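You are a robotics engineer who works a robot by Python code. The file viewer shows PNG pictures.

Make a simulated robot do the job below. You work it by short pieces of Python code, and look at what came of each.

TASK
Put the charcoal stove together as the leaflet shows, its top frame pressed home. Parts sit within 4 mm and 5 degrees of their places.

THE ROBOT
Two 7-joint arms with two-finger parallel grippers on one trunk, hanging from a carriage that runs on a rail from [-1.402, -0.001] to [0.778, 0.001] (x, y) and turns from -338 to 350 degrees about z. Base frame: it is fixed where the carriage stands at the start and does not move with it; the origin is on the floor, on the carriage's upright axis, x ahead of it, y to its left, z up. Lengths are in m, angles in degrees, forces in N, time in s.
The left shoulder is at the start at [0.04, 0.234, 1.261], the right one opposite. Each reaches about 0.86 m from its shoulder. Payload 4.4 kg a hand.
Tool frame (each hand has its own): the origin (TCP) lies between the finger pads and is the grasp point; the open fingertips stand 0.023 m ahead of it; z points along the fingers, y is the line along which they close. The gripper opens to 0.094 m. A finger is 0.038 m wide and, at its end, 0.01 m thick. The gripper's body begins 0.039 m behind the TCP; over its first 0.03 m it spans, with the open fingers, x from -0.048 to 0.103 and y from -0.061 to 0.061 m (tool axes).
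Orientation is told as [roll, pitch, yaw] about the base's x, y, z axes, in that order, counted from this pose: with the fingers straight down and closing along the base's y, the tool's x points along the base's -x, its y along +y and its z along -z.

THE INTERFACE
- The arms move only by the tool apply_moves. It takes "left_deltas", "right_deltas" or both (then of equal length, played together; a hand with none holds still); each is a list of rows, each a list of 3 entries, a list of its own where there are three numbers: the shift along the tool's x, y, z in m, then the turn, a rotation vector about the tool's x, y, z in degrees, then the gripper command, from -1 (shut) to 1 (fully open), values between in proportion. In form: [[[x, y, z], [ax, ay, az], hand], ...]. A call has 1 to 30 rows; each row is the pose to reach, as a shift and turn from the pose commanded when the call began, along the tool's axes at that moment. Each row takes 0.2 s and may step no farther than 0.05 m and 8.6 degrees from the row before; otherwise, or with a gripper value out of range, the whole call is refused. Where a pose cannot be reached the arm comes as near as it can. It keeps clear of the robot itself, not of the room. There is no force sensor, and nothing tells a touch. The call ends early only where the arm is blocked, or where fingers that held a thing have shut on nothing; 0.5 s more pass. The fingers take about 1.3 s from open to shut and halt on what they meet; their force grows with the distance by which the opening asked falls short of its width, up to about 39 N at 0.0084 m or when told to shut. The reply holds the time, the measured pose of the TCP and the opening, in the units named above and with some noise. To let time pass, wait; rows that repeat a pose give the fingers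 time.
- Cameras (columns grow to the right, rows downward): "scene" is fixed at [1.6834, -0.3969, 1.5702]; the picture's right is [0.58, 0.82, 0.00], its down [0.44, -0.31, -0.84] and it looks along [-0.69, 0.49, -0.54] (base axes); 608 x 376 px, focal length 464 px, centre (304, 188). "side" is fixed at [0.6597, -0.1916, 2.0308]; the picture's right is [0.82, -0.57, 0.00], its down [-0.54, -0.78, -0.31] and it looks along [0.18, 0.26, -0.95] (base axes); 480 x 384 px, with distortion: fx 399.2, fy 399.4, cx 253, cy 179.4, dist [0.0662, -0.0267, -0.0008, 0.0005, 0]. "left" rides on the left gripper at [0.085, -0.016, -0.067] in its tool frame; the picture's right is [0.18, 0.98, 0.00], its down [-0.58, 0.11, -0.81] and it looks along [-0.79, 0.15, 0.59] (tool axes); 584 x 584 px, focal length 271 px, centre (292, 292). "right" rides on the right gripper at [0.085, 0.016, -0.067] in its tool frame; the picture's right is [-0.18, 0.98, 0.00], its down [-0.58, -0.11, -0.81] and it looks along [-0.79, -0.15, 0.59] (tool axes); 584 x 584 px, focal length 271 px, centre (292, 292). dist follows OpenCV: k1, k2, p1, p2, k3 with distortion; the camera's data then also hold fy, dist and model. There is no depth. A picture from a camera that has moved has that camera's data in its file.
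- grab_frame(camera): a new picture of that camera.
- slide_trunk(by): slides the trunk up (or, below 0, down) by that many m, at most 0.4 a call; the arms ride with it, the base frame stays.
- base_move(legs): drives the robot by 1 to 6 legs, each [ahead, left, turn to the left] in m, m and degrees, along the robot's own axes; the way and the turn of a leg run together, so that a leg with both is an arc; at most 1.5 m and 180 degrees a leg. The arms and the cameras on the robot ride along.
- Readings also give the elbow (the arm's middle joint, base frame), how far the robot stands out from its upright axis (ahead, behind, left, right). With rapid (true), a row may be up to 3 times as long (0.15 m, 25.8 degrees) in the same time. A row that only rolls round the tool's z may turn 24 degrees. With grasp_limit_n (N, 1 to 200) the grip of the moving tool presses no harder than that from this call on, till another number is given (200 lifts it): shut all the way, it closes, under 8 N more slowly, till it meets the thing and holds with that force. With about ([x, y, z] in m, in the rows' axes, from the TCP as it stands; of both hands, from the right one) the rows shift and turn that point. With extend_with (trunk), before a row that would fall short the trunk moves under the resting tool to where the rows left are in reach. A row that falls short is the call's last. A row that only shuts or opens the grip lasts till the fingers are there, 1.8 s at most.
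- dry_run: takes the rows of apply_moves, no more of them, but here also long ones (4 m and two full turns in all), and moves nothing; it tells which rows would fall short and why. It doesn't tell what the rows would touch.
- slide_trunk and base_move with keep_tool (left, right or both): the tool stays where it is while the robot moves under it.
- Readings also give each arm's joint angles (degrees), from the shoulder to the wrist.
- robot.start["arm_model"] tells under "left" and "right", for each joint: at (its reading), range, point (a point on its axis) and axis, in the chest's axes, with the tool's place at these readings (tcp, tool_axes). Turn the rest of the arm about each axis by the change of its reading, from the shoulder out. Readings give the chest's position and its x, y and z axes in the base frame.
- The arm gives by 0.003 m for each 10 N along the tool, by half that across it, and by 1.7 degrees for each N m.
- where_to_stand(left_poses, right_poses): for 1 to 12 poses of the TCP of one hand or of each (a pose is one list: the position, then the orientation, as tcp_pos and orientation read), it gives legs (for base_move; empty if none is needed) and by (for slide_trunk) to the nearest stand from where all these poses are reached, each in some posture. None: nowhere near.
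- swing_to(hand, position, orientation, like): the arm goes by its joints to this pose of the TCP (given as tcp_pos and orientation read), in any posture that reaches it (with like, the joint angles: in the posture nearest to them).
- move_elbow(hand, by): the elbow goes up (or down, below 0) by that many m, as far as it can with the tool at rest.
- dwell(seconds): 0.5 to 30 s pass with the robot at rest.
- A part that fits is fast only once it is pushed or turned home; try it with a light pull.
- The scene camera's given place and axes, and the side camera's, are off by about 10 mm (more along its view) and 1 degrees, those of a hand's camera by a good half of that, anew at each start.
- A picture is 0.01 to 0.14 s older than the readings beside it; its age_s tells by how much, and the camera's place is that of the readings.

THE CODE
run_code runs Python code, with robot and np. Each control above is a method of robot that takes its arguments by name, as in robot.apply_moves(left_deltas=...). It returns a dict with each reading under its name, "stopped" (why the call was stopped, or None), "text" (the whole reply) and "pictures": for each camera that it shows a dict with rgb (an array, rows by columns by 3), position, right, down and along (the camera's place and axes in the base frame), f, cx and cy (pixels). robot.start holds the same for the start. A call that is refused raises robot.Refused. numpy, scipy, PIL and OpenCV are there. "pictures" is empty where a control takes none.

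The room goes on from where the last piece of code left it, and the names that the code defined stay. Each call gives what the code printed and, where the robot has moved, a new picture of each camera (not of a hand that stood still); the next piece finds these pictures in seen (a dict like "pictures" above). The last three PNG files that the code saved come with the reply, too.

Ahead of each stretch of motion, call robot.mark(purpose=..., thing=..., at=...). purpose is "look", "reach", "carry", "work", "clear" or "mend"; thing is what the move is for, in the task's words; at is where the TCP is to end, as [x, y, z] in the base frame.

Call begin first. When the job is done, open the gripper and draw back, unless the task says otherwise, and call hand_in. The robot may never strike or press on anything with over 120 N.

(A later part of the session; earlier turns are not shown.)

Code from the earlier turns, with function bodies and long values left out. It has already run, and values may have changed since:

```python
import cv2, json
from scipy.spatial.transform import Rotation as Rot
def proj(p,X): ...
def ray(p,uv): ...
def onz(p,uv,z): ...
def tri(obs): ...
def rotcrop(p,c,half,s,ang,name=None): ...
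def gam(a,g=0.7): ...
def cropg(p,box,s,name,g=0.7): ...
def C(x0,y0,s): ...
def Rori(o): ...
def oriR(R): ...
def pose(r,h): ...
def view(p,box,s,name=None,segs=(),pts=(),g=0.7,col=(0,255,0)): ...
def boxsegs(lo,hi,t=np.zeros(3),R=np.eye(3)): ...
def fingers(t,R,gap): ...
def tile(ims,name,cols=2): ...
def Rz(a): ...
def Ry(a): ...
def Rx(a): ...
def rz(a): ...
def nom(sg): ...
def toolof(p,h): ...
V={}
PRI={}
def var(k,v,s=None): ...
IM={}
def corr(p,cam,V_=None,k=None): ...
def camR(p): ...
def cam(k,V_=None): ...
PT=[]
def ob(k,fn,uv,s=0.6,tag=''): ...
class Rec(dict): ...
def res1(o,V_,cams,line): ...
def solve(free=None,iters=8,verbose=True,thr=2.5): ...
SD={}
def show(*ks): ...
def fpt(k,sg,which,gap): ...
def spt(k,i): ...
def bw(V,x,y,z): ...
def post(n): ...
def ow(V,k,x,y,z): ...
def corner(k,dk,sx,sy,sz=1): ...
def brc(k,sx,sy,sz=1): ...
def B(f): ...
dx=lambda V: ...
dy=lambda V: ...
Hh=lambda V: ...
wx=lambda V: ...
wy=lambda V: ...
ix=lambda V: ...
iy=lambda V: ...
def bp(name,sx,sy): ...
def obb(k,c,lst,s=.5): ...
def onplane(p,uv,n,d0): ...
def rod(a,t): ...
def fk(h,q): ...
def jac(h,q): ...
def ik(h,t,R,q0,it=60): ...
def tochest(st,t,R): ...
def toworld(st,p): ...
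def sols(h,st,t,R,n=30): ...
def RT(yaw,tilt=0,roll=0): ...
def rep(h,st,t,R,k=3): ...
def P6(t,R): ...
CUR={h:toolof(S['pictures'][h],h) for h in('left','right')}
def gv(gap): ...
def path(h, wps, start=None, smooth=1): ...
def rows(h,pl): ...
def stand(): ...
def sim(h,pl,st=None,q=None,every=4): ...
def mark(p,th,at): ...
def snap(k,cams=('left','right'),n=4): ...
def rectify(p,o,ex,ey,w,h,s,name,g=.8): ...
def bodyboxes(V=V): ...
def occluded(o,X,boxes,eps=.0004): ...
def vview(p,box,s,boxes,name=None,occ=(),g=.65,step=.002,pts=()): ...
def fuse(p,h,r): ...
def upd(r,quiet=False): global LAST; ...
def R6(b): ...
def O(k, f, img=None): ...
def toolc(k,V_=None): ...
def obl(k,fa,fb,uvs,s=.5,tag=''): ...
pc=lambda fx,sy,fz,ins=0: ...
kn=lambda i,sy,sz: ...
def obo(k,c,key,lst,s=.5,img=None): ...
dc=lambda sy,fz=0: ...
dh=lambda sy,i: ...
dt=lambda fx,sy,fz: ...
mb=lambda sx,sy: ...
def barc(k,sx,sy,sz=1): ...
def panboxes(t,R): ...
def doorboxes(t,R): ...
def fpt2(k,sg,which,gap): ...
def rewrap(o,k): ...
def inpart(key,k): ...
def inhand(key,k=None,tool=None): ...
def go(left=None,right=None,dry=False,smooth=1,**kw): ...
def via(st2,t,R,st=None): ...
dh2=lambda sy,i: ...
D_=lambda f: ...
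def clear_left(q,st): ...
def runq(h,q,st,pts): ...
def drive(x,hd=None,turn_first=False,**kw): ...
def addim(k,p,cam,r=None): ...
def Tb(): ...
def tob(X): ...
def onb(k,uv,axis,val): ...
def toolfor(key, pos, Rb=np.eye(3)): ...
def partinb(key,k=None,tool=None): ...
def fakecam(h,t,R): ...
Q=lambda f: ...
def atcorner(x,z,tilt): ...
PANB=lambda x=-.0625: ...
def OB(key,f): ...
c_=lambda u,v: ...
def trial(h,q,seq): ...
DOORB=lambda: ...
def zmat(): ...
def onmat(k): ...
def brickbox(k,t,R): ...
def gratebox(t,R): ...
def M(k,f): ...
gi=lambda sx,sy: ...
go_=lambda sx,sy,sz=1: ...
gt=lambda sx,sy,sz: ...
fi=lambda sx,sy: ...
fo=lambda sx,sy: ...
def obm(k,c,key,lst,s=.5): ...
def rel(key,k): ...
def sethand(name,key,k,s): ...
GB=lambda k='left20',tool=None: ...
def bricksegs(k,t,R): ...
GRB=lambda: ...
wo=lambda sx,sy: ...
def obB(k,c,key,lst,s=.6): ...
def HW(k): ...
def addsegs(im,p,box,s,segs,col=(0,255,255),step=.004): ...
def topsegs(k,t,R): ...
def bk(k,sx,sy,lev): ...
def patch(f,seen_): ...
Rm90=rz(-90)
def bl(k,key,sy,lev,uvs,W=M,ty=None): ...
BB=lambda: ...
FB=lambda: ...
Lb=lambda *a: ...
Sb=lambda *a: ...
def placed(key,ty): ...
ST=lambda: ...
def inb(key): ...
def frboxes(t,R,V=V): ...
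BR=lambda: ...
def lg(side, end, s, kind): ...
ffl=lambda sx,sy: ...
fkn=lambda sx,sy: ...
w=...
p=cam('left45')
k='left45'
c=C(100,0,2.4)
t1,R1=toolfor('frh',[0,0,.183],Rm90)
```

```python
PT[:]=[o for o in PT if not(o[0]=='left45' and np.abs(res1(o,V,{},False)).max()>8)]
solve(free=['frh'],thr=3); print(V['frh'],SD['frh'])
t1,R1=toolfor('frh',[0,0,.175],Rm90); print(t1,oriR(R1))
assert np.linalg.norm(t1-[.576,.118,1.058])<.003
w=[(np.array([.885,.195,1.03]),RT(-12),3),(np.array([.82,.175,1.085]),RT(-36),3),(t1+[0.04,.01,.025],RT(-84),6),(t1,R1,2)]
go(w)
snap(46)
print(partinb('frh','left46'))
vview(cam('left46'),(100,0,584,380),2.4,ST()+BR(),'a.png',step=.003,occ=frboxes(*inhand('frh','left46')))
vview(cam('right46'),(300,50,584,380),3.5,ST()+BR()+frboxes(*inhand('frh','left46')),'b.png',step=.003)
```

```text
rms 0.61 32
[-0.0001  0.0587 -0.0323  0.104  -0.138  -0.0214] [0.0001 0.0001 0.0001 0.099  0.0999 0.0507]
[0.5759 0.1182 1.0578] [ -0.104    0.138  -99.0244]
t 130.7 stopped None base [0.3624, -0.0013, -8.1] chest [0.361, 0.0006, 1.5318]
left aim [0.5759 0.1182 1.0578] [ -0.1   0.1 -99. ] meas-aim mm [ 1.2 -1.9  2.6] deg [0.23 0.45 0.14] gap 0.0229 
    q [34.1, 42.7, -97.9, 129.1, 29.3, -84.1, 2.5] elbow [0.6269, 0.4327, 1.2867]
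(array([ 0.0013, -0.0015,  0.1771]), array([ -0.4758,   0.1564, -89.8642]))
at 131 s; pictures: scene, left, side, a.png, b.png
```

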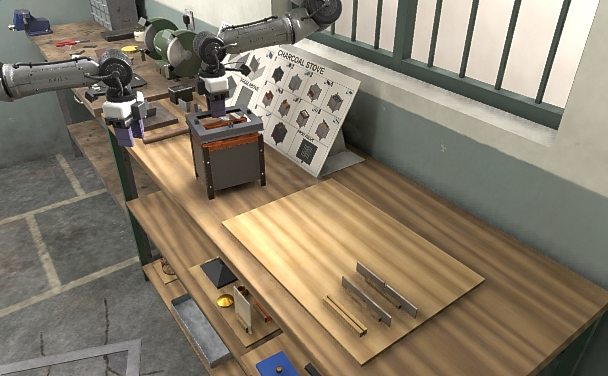

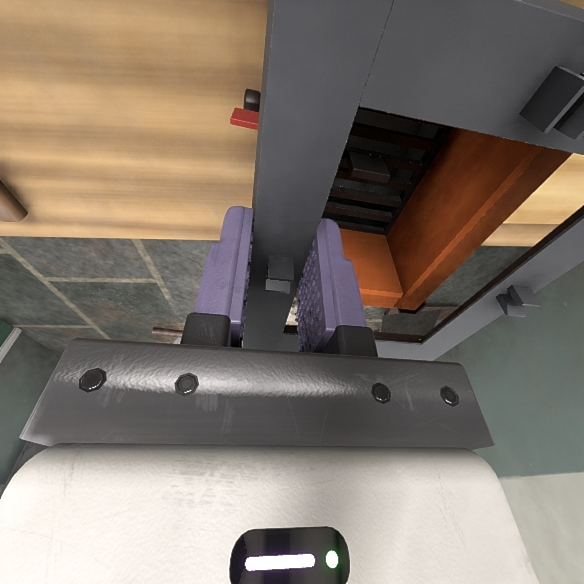

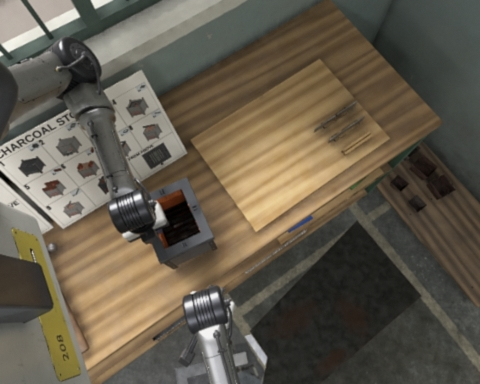

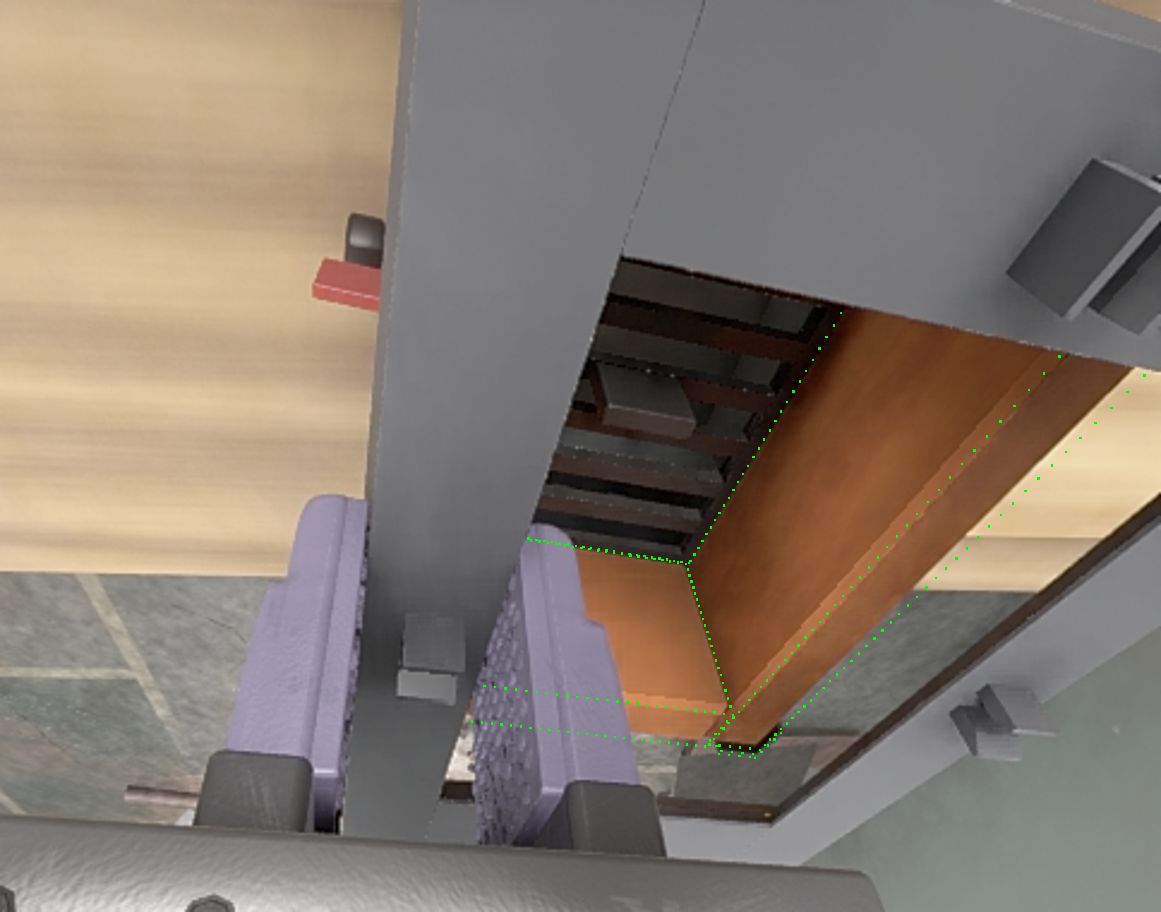

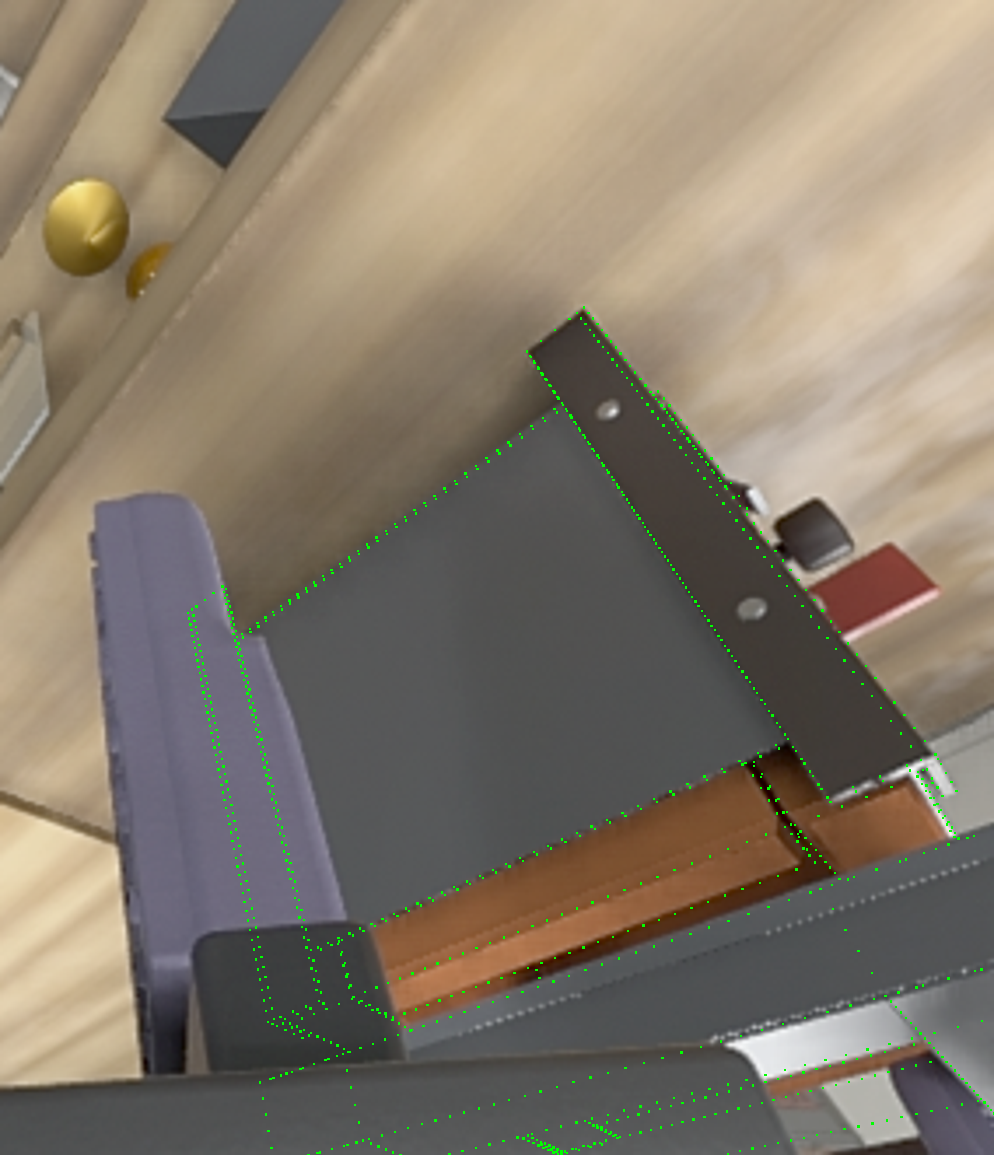

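```python
p=cam('left46')
view(p,(340,215,450,325),10,'a.png',g=.55)
view(p,(330,110,584,220),4.6,'b.png',g=.5)
view(cam('right46'),(440,130,584,370),5,'c.png',g=.55)
print([ (o[0],o[4]) for o in PT if 'gr' in o[4]][-12:]); print({k:V[k] for k in V if k[:2] not in('i_',)})
```

```text
[('left20', 'grh#7'), ('right20', 'grh#0'), ('right20', 'grh#1'), ('right20', 'grh#2'), ('right20', 'grh#3'), ('right20', 'grh#4'), ('right20', 'grh#5'), ('right24', 'grb#0'), ('right24', 'grb#1'), ('right25', 'grb#0'), ('right25', 'grb#1'), ('left29', 'grb#1')]
{'c_scene': array([ 0.0106,  0.0086,  0.0049, -0.0283,  0.4616,  0.4515]), 'c_side': array([ 0.0029, -0.0062,  0.013 ,  0.1387,  0.1543, -0.4833]), 'c_left': array([ 0.0053, -0.0001,  0.0005,  0.2266,  0.3575,  0.5505]), 'c_right': array([ 0.0026, -0.0006,  0.0123, -0.2556,  0.6371, -0.6687]), 'fing': array([ 0.0186,  0.0008,  0.0228, -0.0286]), 'screw': array([ 0.0264,  0.0392,  0.0215, -0.0483]), 'zb': array([0.8505]), 'zm': array([0.0079]), 'body': array([ 0.6338,  0.1092, -9.0455]), 'bdim': array([0.0682, 0.0831, 0.1598]), 'fr': array([0.9039, 0.2675, 0.6403]), 'frd': array([0.0852, 0.0702, 0.0205]), 'gr': array([1.0937, 0.2746, 0.8046]), 'grd': array([0.0785, 0.0631, 0.005 ]), 'mat': array([1.0645, 0.1739, 0.6939]), 'matd': array([ 0.2592,  0.1796, -0.    ]), 'L1': array([  0.8594,   0.1332, -30.9436]), 'L2': array([0.9019, 0.0573, 0.4895]), 'S1': array([  1.0715,   0.0144, -12.8351]), 'S2': array([ 1.0976,  0.1409, 84.323 ]), 'brd': array([0.079 , 0.0455, 0.0091, 0.0691]), 'p_lfBR': array([0.7728, 0.319 , 0.8564]), 'p_lfTR': array([0.7735, 0.4697, 1.1143]), 'p_b1a': array([1.1409, 0.1482, 0.8861]), 'p_b1b': array([1.3096, 0.152 , 0.884 ]), 'p_b2a': array([1.1564, 0.0953, 0.8834]), 'p_b2b': array([1.2957, 0.0963, 0.8846]), 'post':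 array([0.0153, 0.0019]), 'wall': array([0.0015, 0.1446, 0.0265]), 'open': array([0.0469, 0.0599]), 'guide': array([0.0044, 0.0497, 0.0607, 0.0199, 0.0667, 0.0028]), 'ledge': array([0.0831, 0.0119]), 'riv': array([0.0402, 0.1151, 0.0082, 0.0005]), 'pan': array([   1.3728,    0.2655,    0.8517,   -3.2599,   -7.4068, -157.1033]), 'pand': array([0.1234, 0.045 , 0.0288]), 'knob': array([0.0096, 0.0133, 0.023 , 0.0138]), 'door': array([ 1.2261,  0.0377,  0.9126,  0.0682, -2.9368, 90.6262]), 'doord': array([0.0579, 0.0537, 0.0015]), 'hole': array([0.0219, 0.0379, 0.0247]), 'tab': array([0.0227, 0.0017, 0.0196]), 'notch': array([0.0051, 0.0283]), 'bar1': array([1.2251, 0.1508, 0.6864]), 'bar2': array([1.2257, 0.096 , 0.7896]), 'bard': array([0.0852, 0.07  , 0.0015, 0.0261]), 'panh': array([ 0.0183,  0.0005, -0.0323,  1.5194,  8.8319,  0.3297]), 'door2': array([ 1.2263,  0.0378,  0.9124,  0.119 , -3.0095, 90.9275]), 'panh2': array([ 0.0182,  0.0005, -0.0325,  1.4213,  9.5099,  0.1812]), 'doorh': array([ 0.0268,  0.0001, -0.0152, -0.1766, 30.2199, -0.197 ]), 'hole2': array([0.0397]), 'panh3': array([ 0.0176,  0.0004, -0.0326,  1.4988,  9.7116,  0.2166]), 'panb': array([-0.0628, -0.0003,  0.0262, -0.0004,  0.0001, -0.0834]), 'gri': array([0.0583, 0.0431]), 'gtab': array([0.0011, 0.0128, 0.0239]), 'fri': array([0.062 , 0.0467]), 'flare': array([0.0024, 0.0037]), 'cham': array([0.0018, 0.0029]), 'grh': array([ 0.0004, -0.    , -0.0312, -0.7564,  0.0399, 89.9997]), 'L2h': array([-0.0016,  0.0002, -0.0795,  0.1404,  0.1089,  0.1472]), 'grb': array([ 0.0009, -0.0005,  0.084 ,  0.    ,  0.0001, 89.6969]), 'L1h': array([-0.0001, -0.0002, -0.0802, -0.4061, -0.1562,  0.2466]), 'Fb': array([-0.0551,  0.0007,  0.0908, -0.4478,  0.0309, 90.0031]), 'Bb': array([ 0.0559,  0.0009,  0.0908,  0.0202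, -0.0074, 90.0272]), 'S2h': array([ 0.0003, -0.    , -0.0794, -0.152 , -0.0271,  0.2233]), 'S1h': array([-0.0006, -0.0006, -0.0797, -0.5191,  0.2175,  0.139 ]), 'lug': array([0.0072, 0.0171, 0.005 , 0.0024, 0.0108, 0.0039, 0.0062]), 'frf': array([0.002 , 0.0033]), 'frh': array([-0.0001,  0.0587, -0.0323,  0.104 , -0.138 , -0.0214])}
at 131 s; pictures: a.png, b.png, c.png
```

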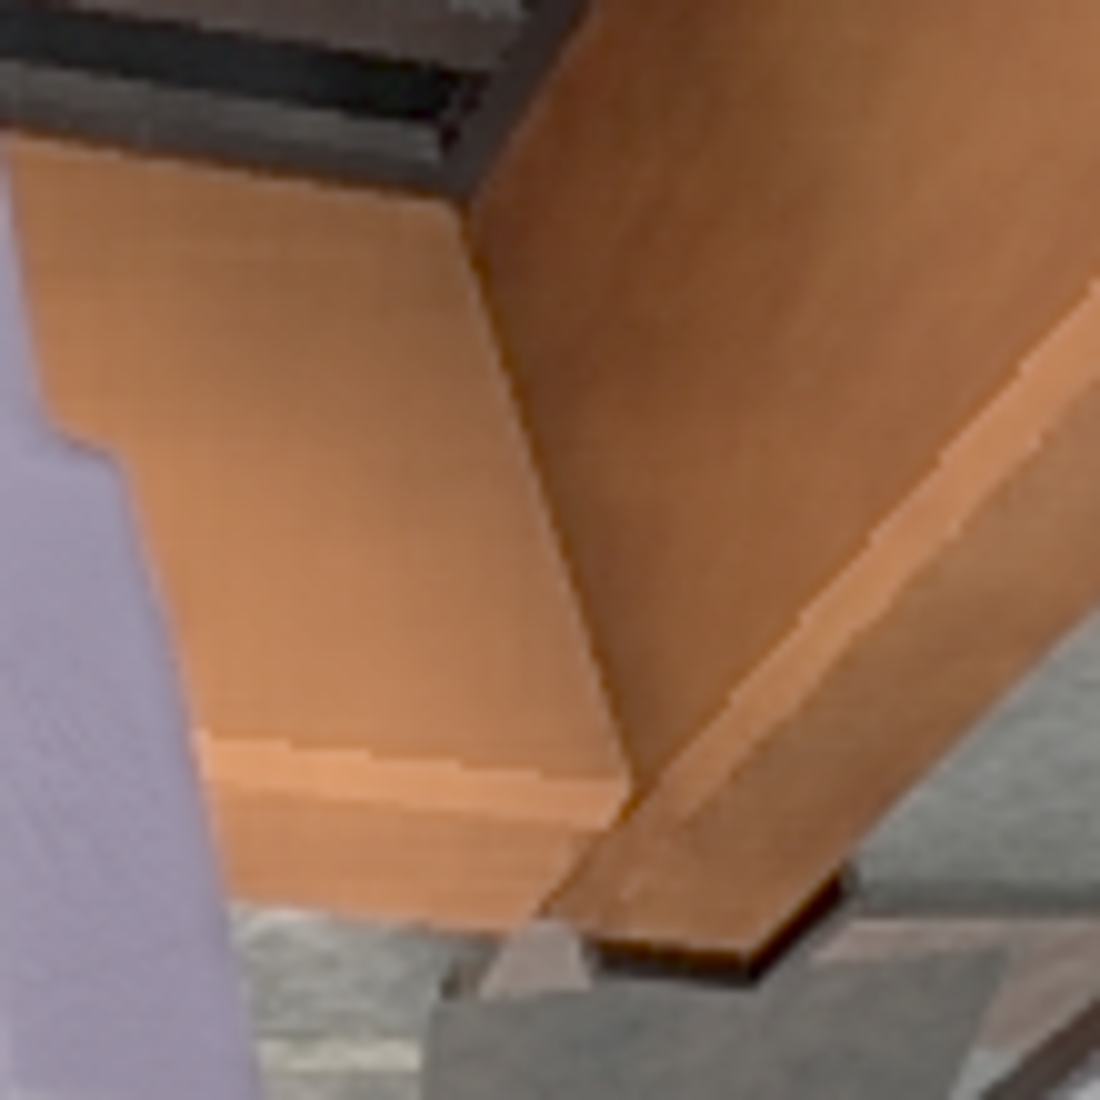

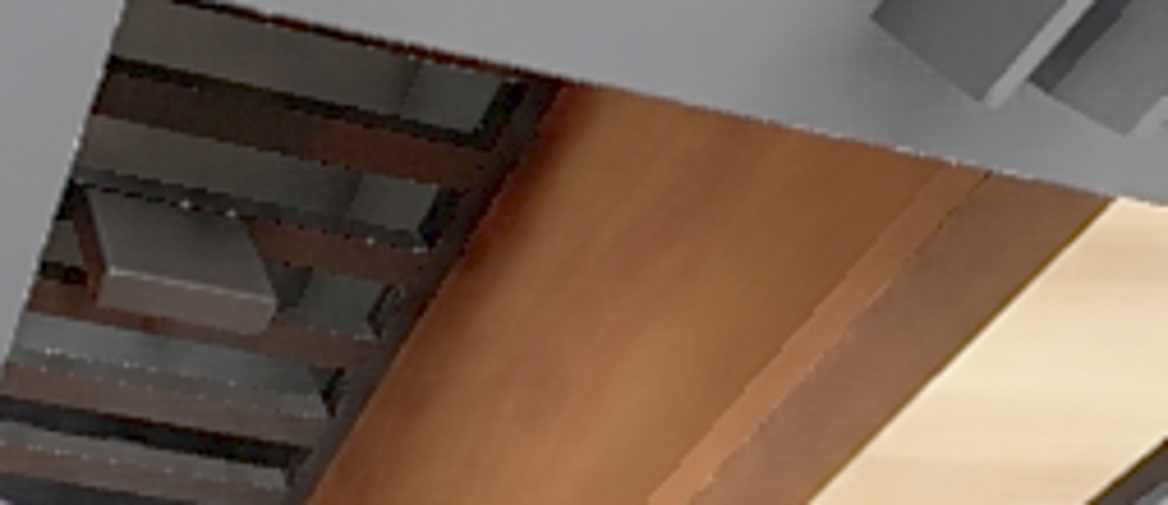

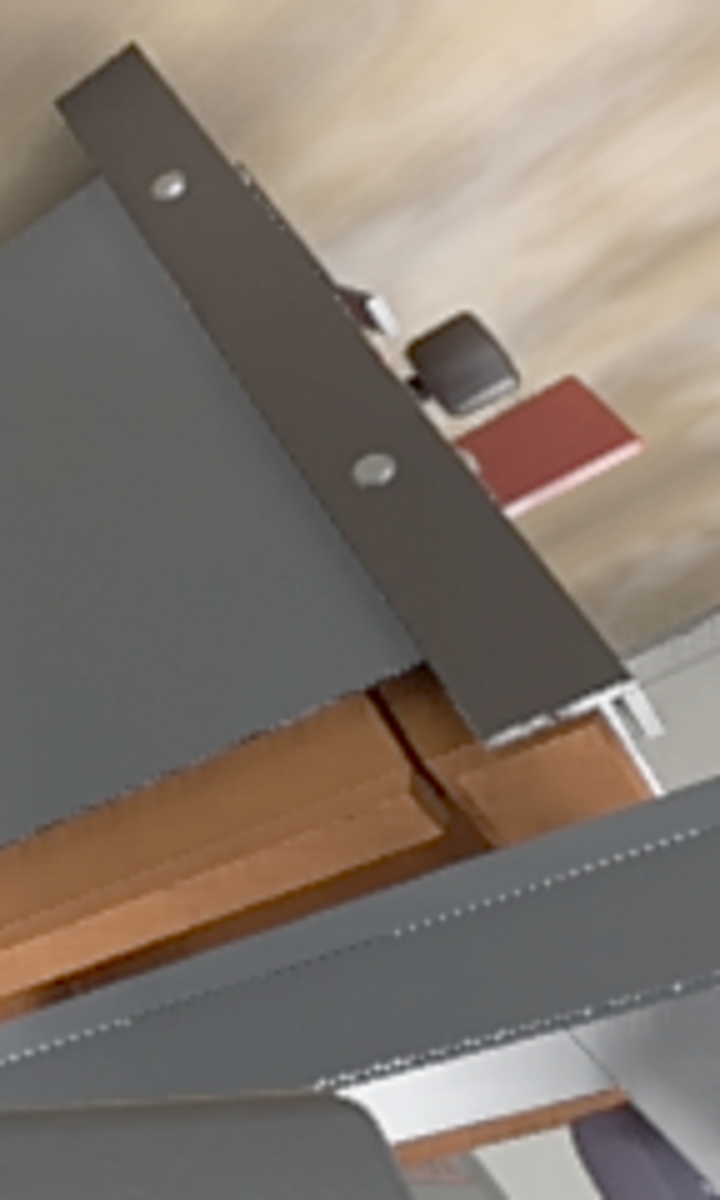

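```python
k='left46'; a=C(340,215,10); b=C(330,110,4.6)
obB(k,a,'Bb',[(Lb(-1,-1,3),(745,950)),(Lb(-1,1,2),(532,915))])
def Bl(k,key,sy,lev,uvs): obl(k,OB(key,Lb(-1,sy,lev)),OB(key,Lb(1,sy,lev)),uvs,.6,key+'l%d%d'%(sy,lev))
Bl(k,'Bb',1,2,[a(700,725),a(1090,292),b(945,168),b(650,497)])
Bl(k,'Bb',1,3,[a(700,805),a(1090,380),b(990,175),b(700,495)])
Bl(k,'Bb',-1,3,[a(870,828),a(1095,608),b(1110,198),b(810,497)])
Bl(k,'Bb',1,1,[a(480,190),a(585,15),b(565,88),b(312,497)])
ob(k,B(lambda V:(V['bdim'][0]-V['post'][1],-V['bdim'][1]+V['post'][1],V['bdim'][2])),a(757,982),.6,'pi')
k='right46'; c=C(440,130,5)
obb(k,c,[('pb',-1,-1,(133,42)),('pbx',-1,-1,(54,102)),('ry0',-1,-1,(169,186)),('ry1',-1,-1,(374,470)),('pt',-1,-1,(632,680)),('ptx',-1,-1,(483,742)),('pty',-1,-1,(663,730))])
F=lambda f:O('frh',f,'left46')
obl(k,F(fkn(1,-1)),F(fkn(1,1)),[c(400,932),c(700,830),c(10,1060),c(120,1024)],.5,'knee')
obl(k,F(fo(1,-1)),F(fo(1,1)),[c(330,1091),c(715,982)],.5,'top')
obl(k,F(fi(1,-1)),F(fi(1,1)),[c(400,1143),c(600,1092)],.5,'win'); ob(k,F(fi(1,-1)),c(625,1086),.5,'fi')
solve(free=['i_left46','i_right46','frf'],thr=2.5)
for n in ['frf','i_left46','i_right46']: print(n,V[n],SD[n])
print(partinb('frh','left46'))
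```

```text
rms 0.98 52
  big left46 Bbl-13 [-0.3 -0.1 -1.6 -1.3]
frf [0.002  0.0035] [0.0002 0.0002]
i_left46 [-0.0003  0.0004 -0.0007 -0.0359  0.1203  0.078 ] [0.0003 0.0004 0.0003 0.0827 0.083  0.0814]
i_right46 [-0.0002  0.0001 -0.0004  0.0271 -0.0004  0.0077] [0.0005 0.0004 0.0005 0.0744 0.088  0.0835]
(array([ 0.0013, -0.0012,  0.178 ]), array([ -0.3372,   0.1463, -89.8137]))
at 131 s; pictures: none, as the robot has not moved
```

```python
CUR['left']=toolc('left46')
go([(*toolfor('frh',[0,0,.166],Rm90),1),(*toolfor('frh',[0,0,.153],Rm90),3)],smooth=0)
snap(47)
print(partinb('frh','left47'))
vview(cam('left47'),(100,0,584,380),2.4,ST()+BR(),'a.png',step=.003,occ=frboxes(*inhand('frh','left47')))
view(cam('right47'),(440,130,584,370),5,'c.png',g=.55)
```

```text
t 131.7 stopped None base [0.3624, -0.0013, -8.1] chest [0.3609, 0.0006, 1.5312]
left aim [0.5759 0.1182 1.0358] [ -0.1   0.1 -99. ] meas-aim mm [-0.4 -0.3 -1.8] deg [ 0.07 -0.01  0.23] gap 0.0229 
    q [33.4, 42.1, -99.8, 125.3, 27.2, -80.4, 2.4] elbow [0.6226, 0.4344, 1.2792]
(array([-0.0003, -0.    ,  0.1512]), array([  0.0032,   0.0707, -89.7711]))
at 132 s; pictures: scene, left, side, a.png, c.png
```

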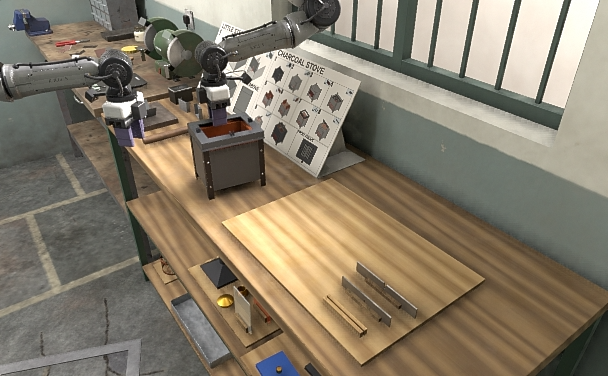

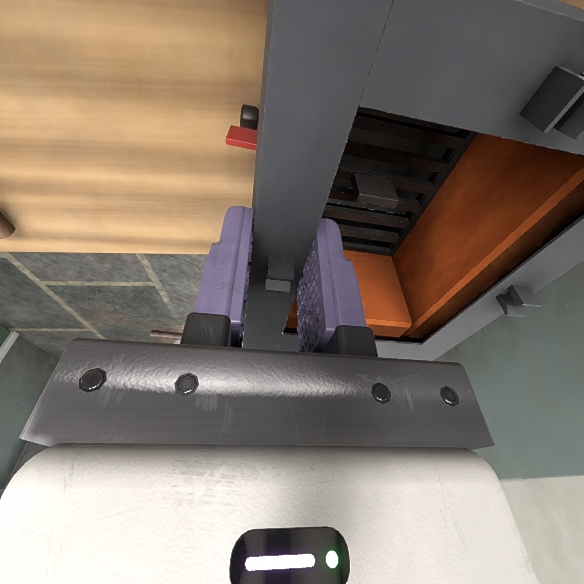

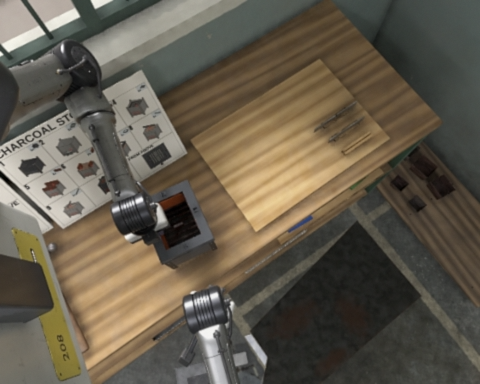

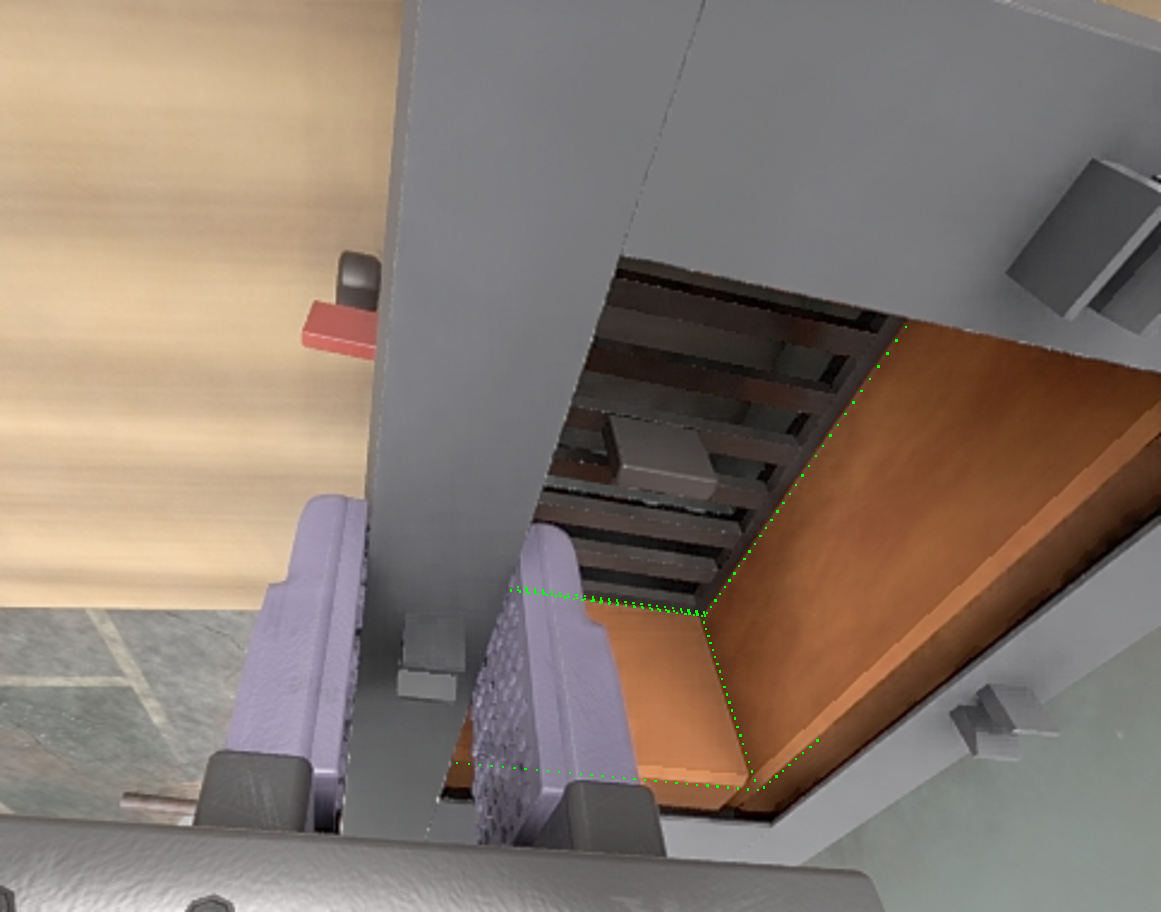

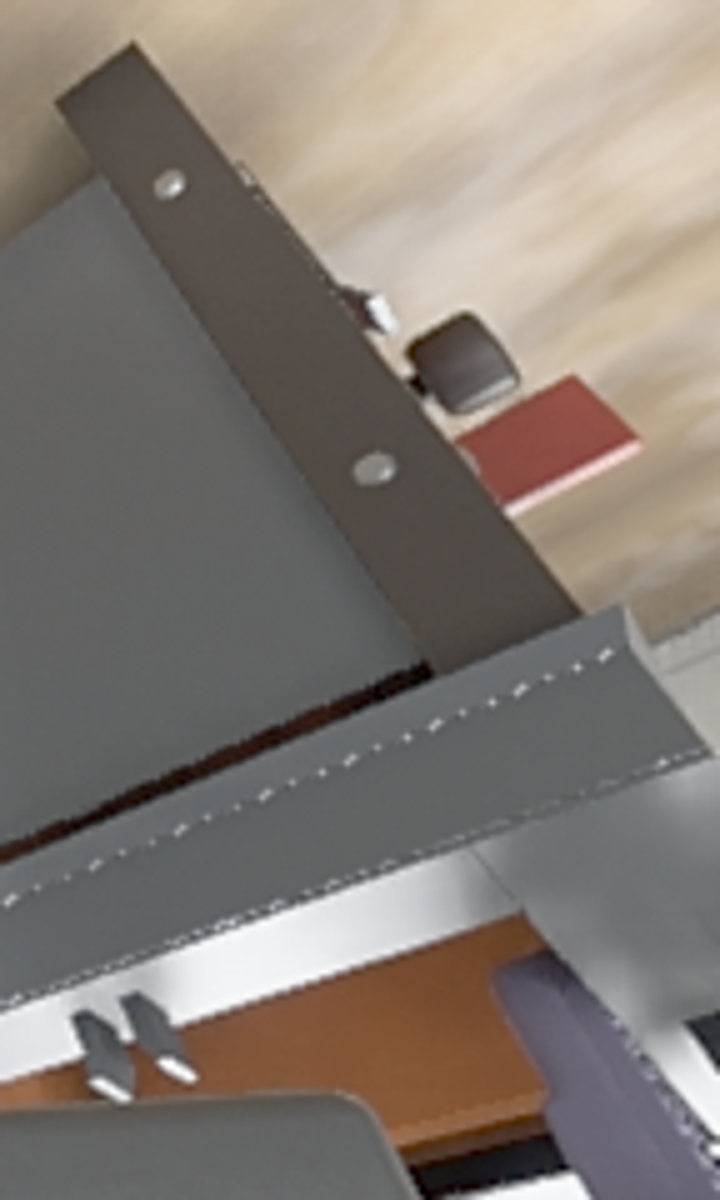

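```python
tseat,Rseat=toolfor('frh',[0,0,.1412],Rm90)
mark('work','top frame',tseat)
go([(tseat,Rseat,3)],smooth=0)
snap(48)
print(partinb('frh','left48'))
vview(cam('left48'),(100,0,584,380),2.4,ST()+BR(),'a.png',step=.003,occ=frboxes(*inhand('frh','left48')))
view(cam('right48'),(440,130,584,370),5,'c.png',g=.55)
```

```text
t 132.6 stopped None base [0.3624, -0.0013, -8.1] chest [0.3609, 0.0007, 1.5313]
left aim [0.5759 0.1182 1.024 ] [ -0.1   0.1 -99. ] meas-aim mm [-0.6 -0.6  0.7] deg [ 0.01 -0.38  0.19] gap 0.0229 
    q [32.7, 41.7, -100.0, 123.5, 26.1, -79.2, 2.2] elbow [0.6222, 0.4282, 1.2768]
(array([-0.0003, -0.0005,  0.1422]), array([  0.3725,   0.0647, -89.8134]))
at 133 s; pictures: scene, left, side, a.png, c.png
```

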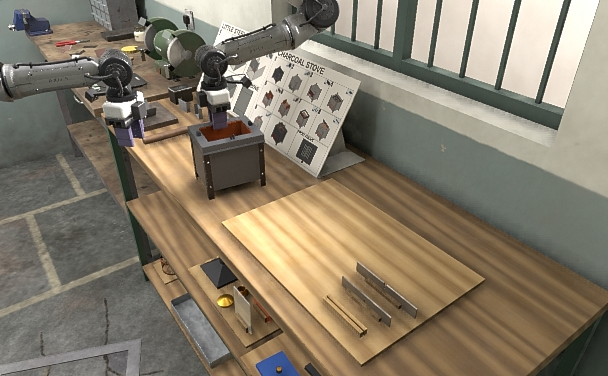

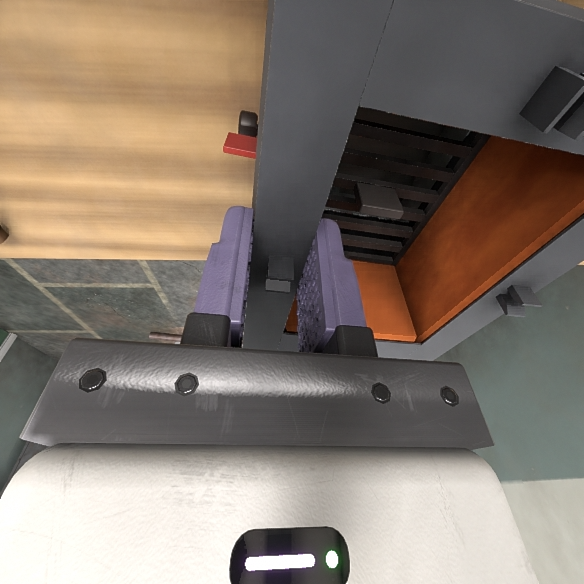

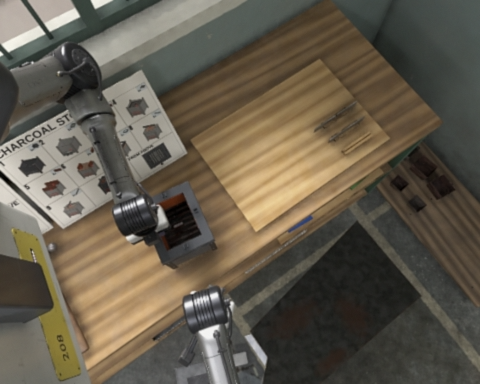

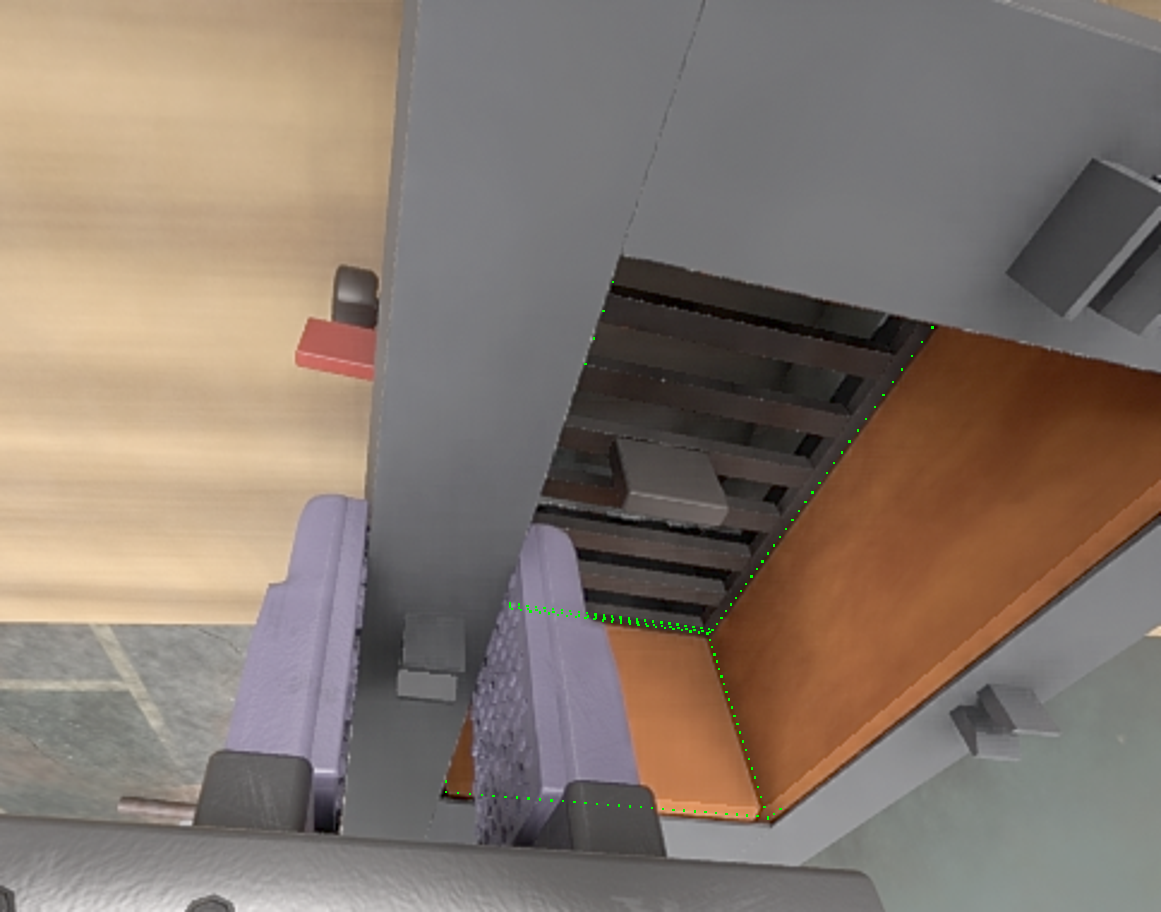

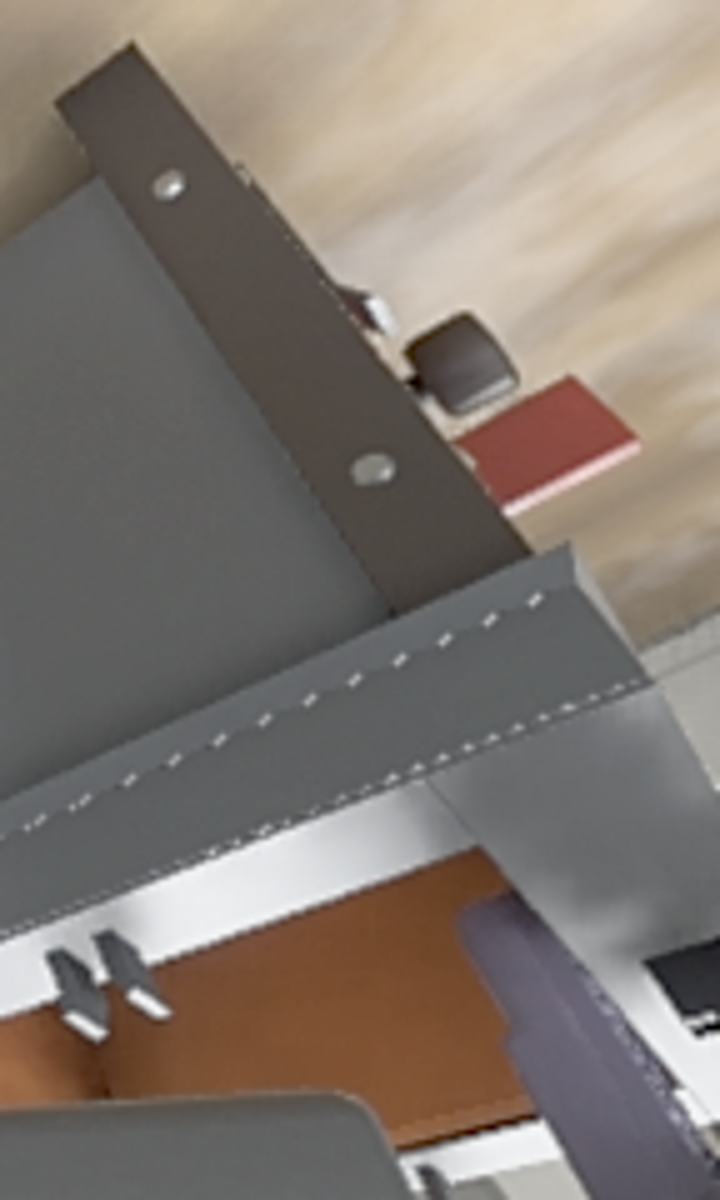

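```python
cR=C(440,130,5)
def postobs(k,d=(0,0)):
    d=np.array(d); obb(k,cR,[(n,-1,-1,np.array(uv)+d) for n,uv in [('pb',(133,42)),('pbx',(54,102)),('ry0',(169,186)),('ry1',(374,470)),('pt',(632,680)),('ptx',(483,742)),('pty',(663,730))]])
def shiftR(k,k0='right46'):
    g=lambda k:cv2.cvtColor(IM[k]['rgb'],cv2.COLOR_RGB2GRAY).astype(np.float32)[132:232,446:575]
    w=np.eye(2,3,dtype=np.float32); cv2.findTransformECC(g(k0),g(k),w,cv2.MOTION_TRANSLATION,(3,100,1e-6)); return w[:,2]
for n,knee,top,foo,fii in [(47,[(606,655),(436,724),(265,795),(10,901)],[(665,763),(225,922),(10,1001)],(712,752),(522,911)),(48,[(536,598),(400,660),(220,741),(35,822)],[(630,687),(392,779),(212,852)],(657,684),(482,845))]:
    k='right%d'%n; d=shiftR(k); print(d); postobs(k,d*5)
    F=lambda f,n=n:O('frh',f,'left%d'%n)
    obl(k,F(fkn(1,-1)),F(fkn(1,1)),[cR(*x) for x in knee],.5,'knee'); obl(k,F(fo(1,-1)),F(fo(1,1)),[cR(*x) for x in top],.5,'top')
    ob(k,F(fo(1,-1)),cR(*foo),.5,'fo'); ob(k,F(fi(1,-1)),cR(*fii),.5,'fi')
    solve(free=['i_left%d'%n,'i_'+k],thr=2.5); print(partinb('frh','left%d'%n))
view(cam('left48'),(370,280,470,360),10,'a.png',g=.55)
view(cam('left48'),(504,160,584,260),10,'b.png',g=.55)
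```

```text
[ 0.0381 -0.1106]
rms 1.29 25
  big right47 top [1.3 1.6 1.5]
(array([0.0002, 0.0012, 0.1522]), array([ -0.0058,   0.0908, -89.7562]))
[-0.2139 -0.0829]
rms 1.17 25
  big right48 top [0.9 1.6 1.5]
(array([0.0002, 0.0002, 0.1425]), array([  0.3606,   0.0901, -89.7993]))
at 133 s; pictures: a.png, b.png
```

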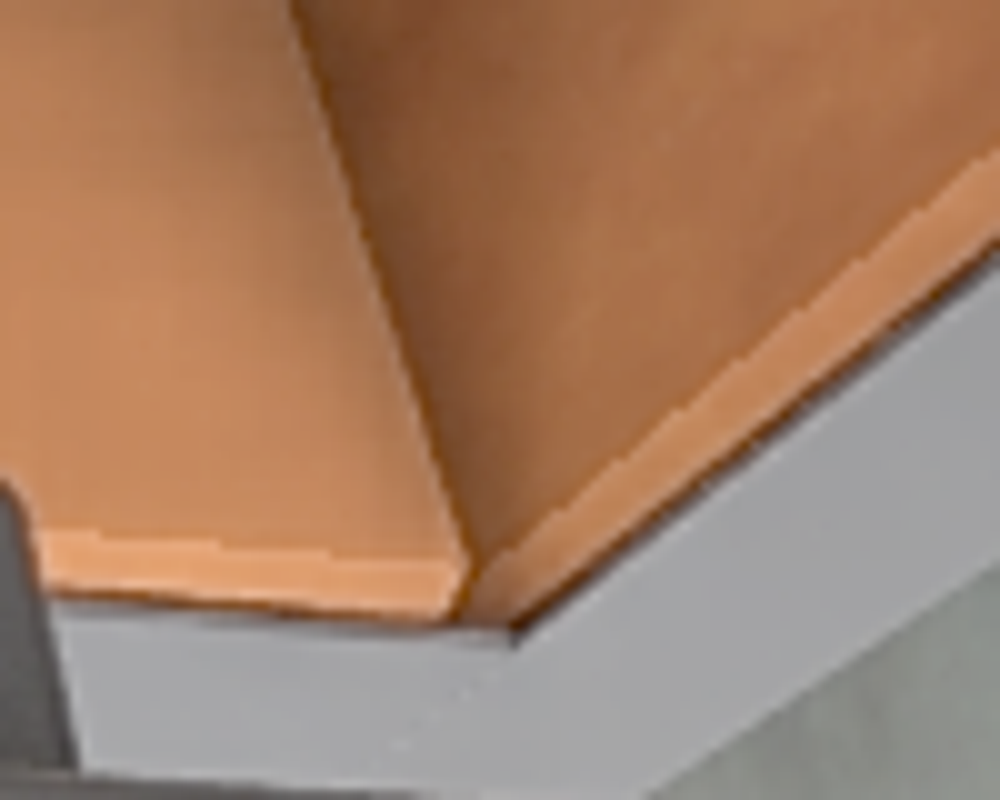

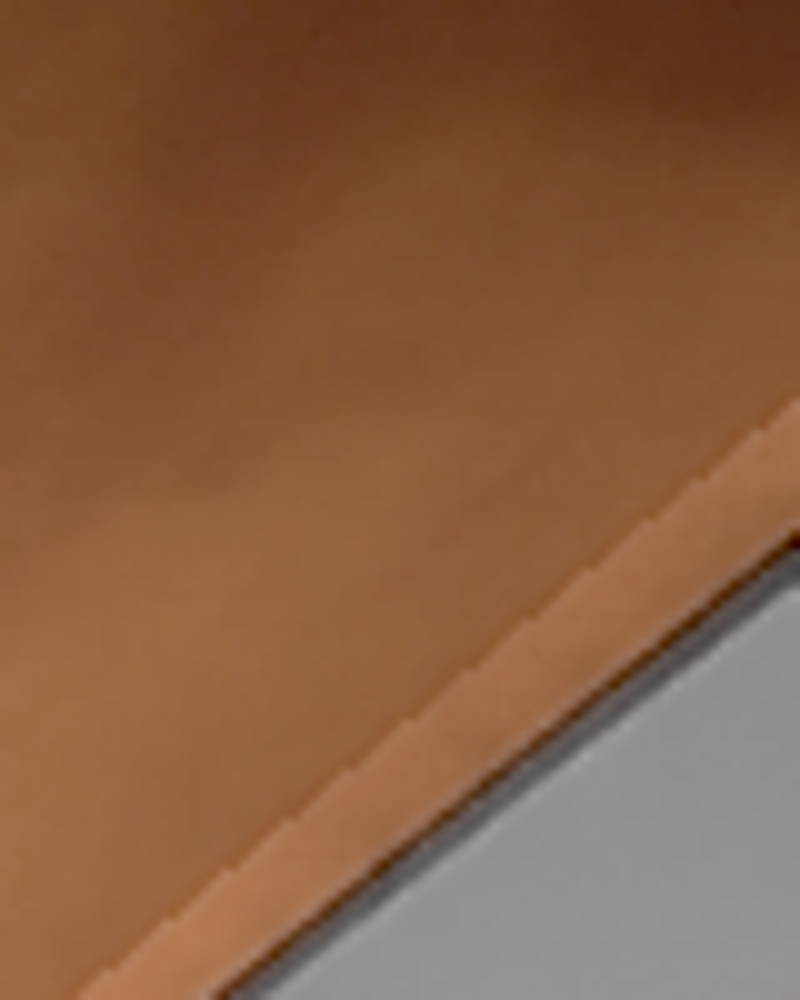

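```python
yb=Tb()[1][:,1]
Rp=Rot.from_rotvec(yb*np.radians(1.0)).as_matrix()@Rseat
go([(tseat+[0,0,-.005],Rp,3)],smooth=0)
snap(49)
print(partinb('frh','left49'), shiftR('right49'))
tile([view(cam(k),(370,280,470,360),6,g=.55) for k in('left48','left49')]+[view(cam(k),(484,160,584,260),6,g=.55) for k in('left48','left49')],'a.png')
view(cam('right49'),(440,130,584,370),5,'c.png',g=.55)
```

```text
t 133.4 stopped None base [0.3624, -0.0013, -8.1] chest [0.3609, 0.0006, 1.5314]
left aim [0.5759 0.1182 1.019 ] [ -1.1   0.1 -99. ] meas-aim mm [-0.4 -0.1  4.4] deg [-0.12 -1.07  0.09] gap 0.0232 
    q [32.7, 41.7, -100.0, 123.3, 26.3, -79.1, 2.0] elbow [0.6222, 0.4282, 1.2768]
(array([-0.0004, -0.    ,  0.1406]), array([  0.0719,   0.0533, -89.9045])) [-0.0528 -0.2997]
at 133 s; pictures: scene, side, a.png, c.png
```

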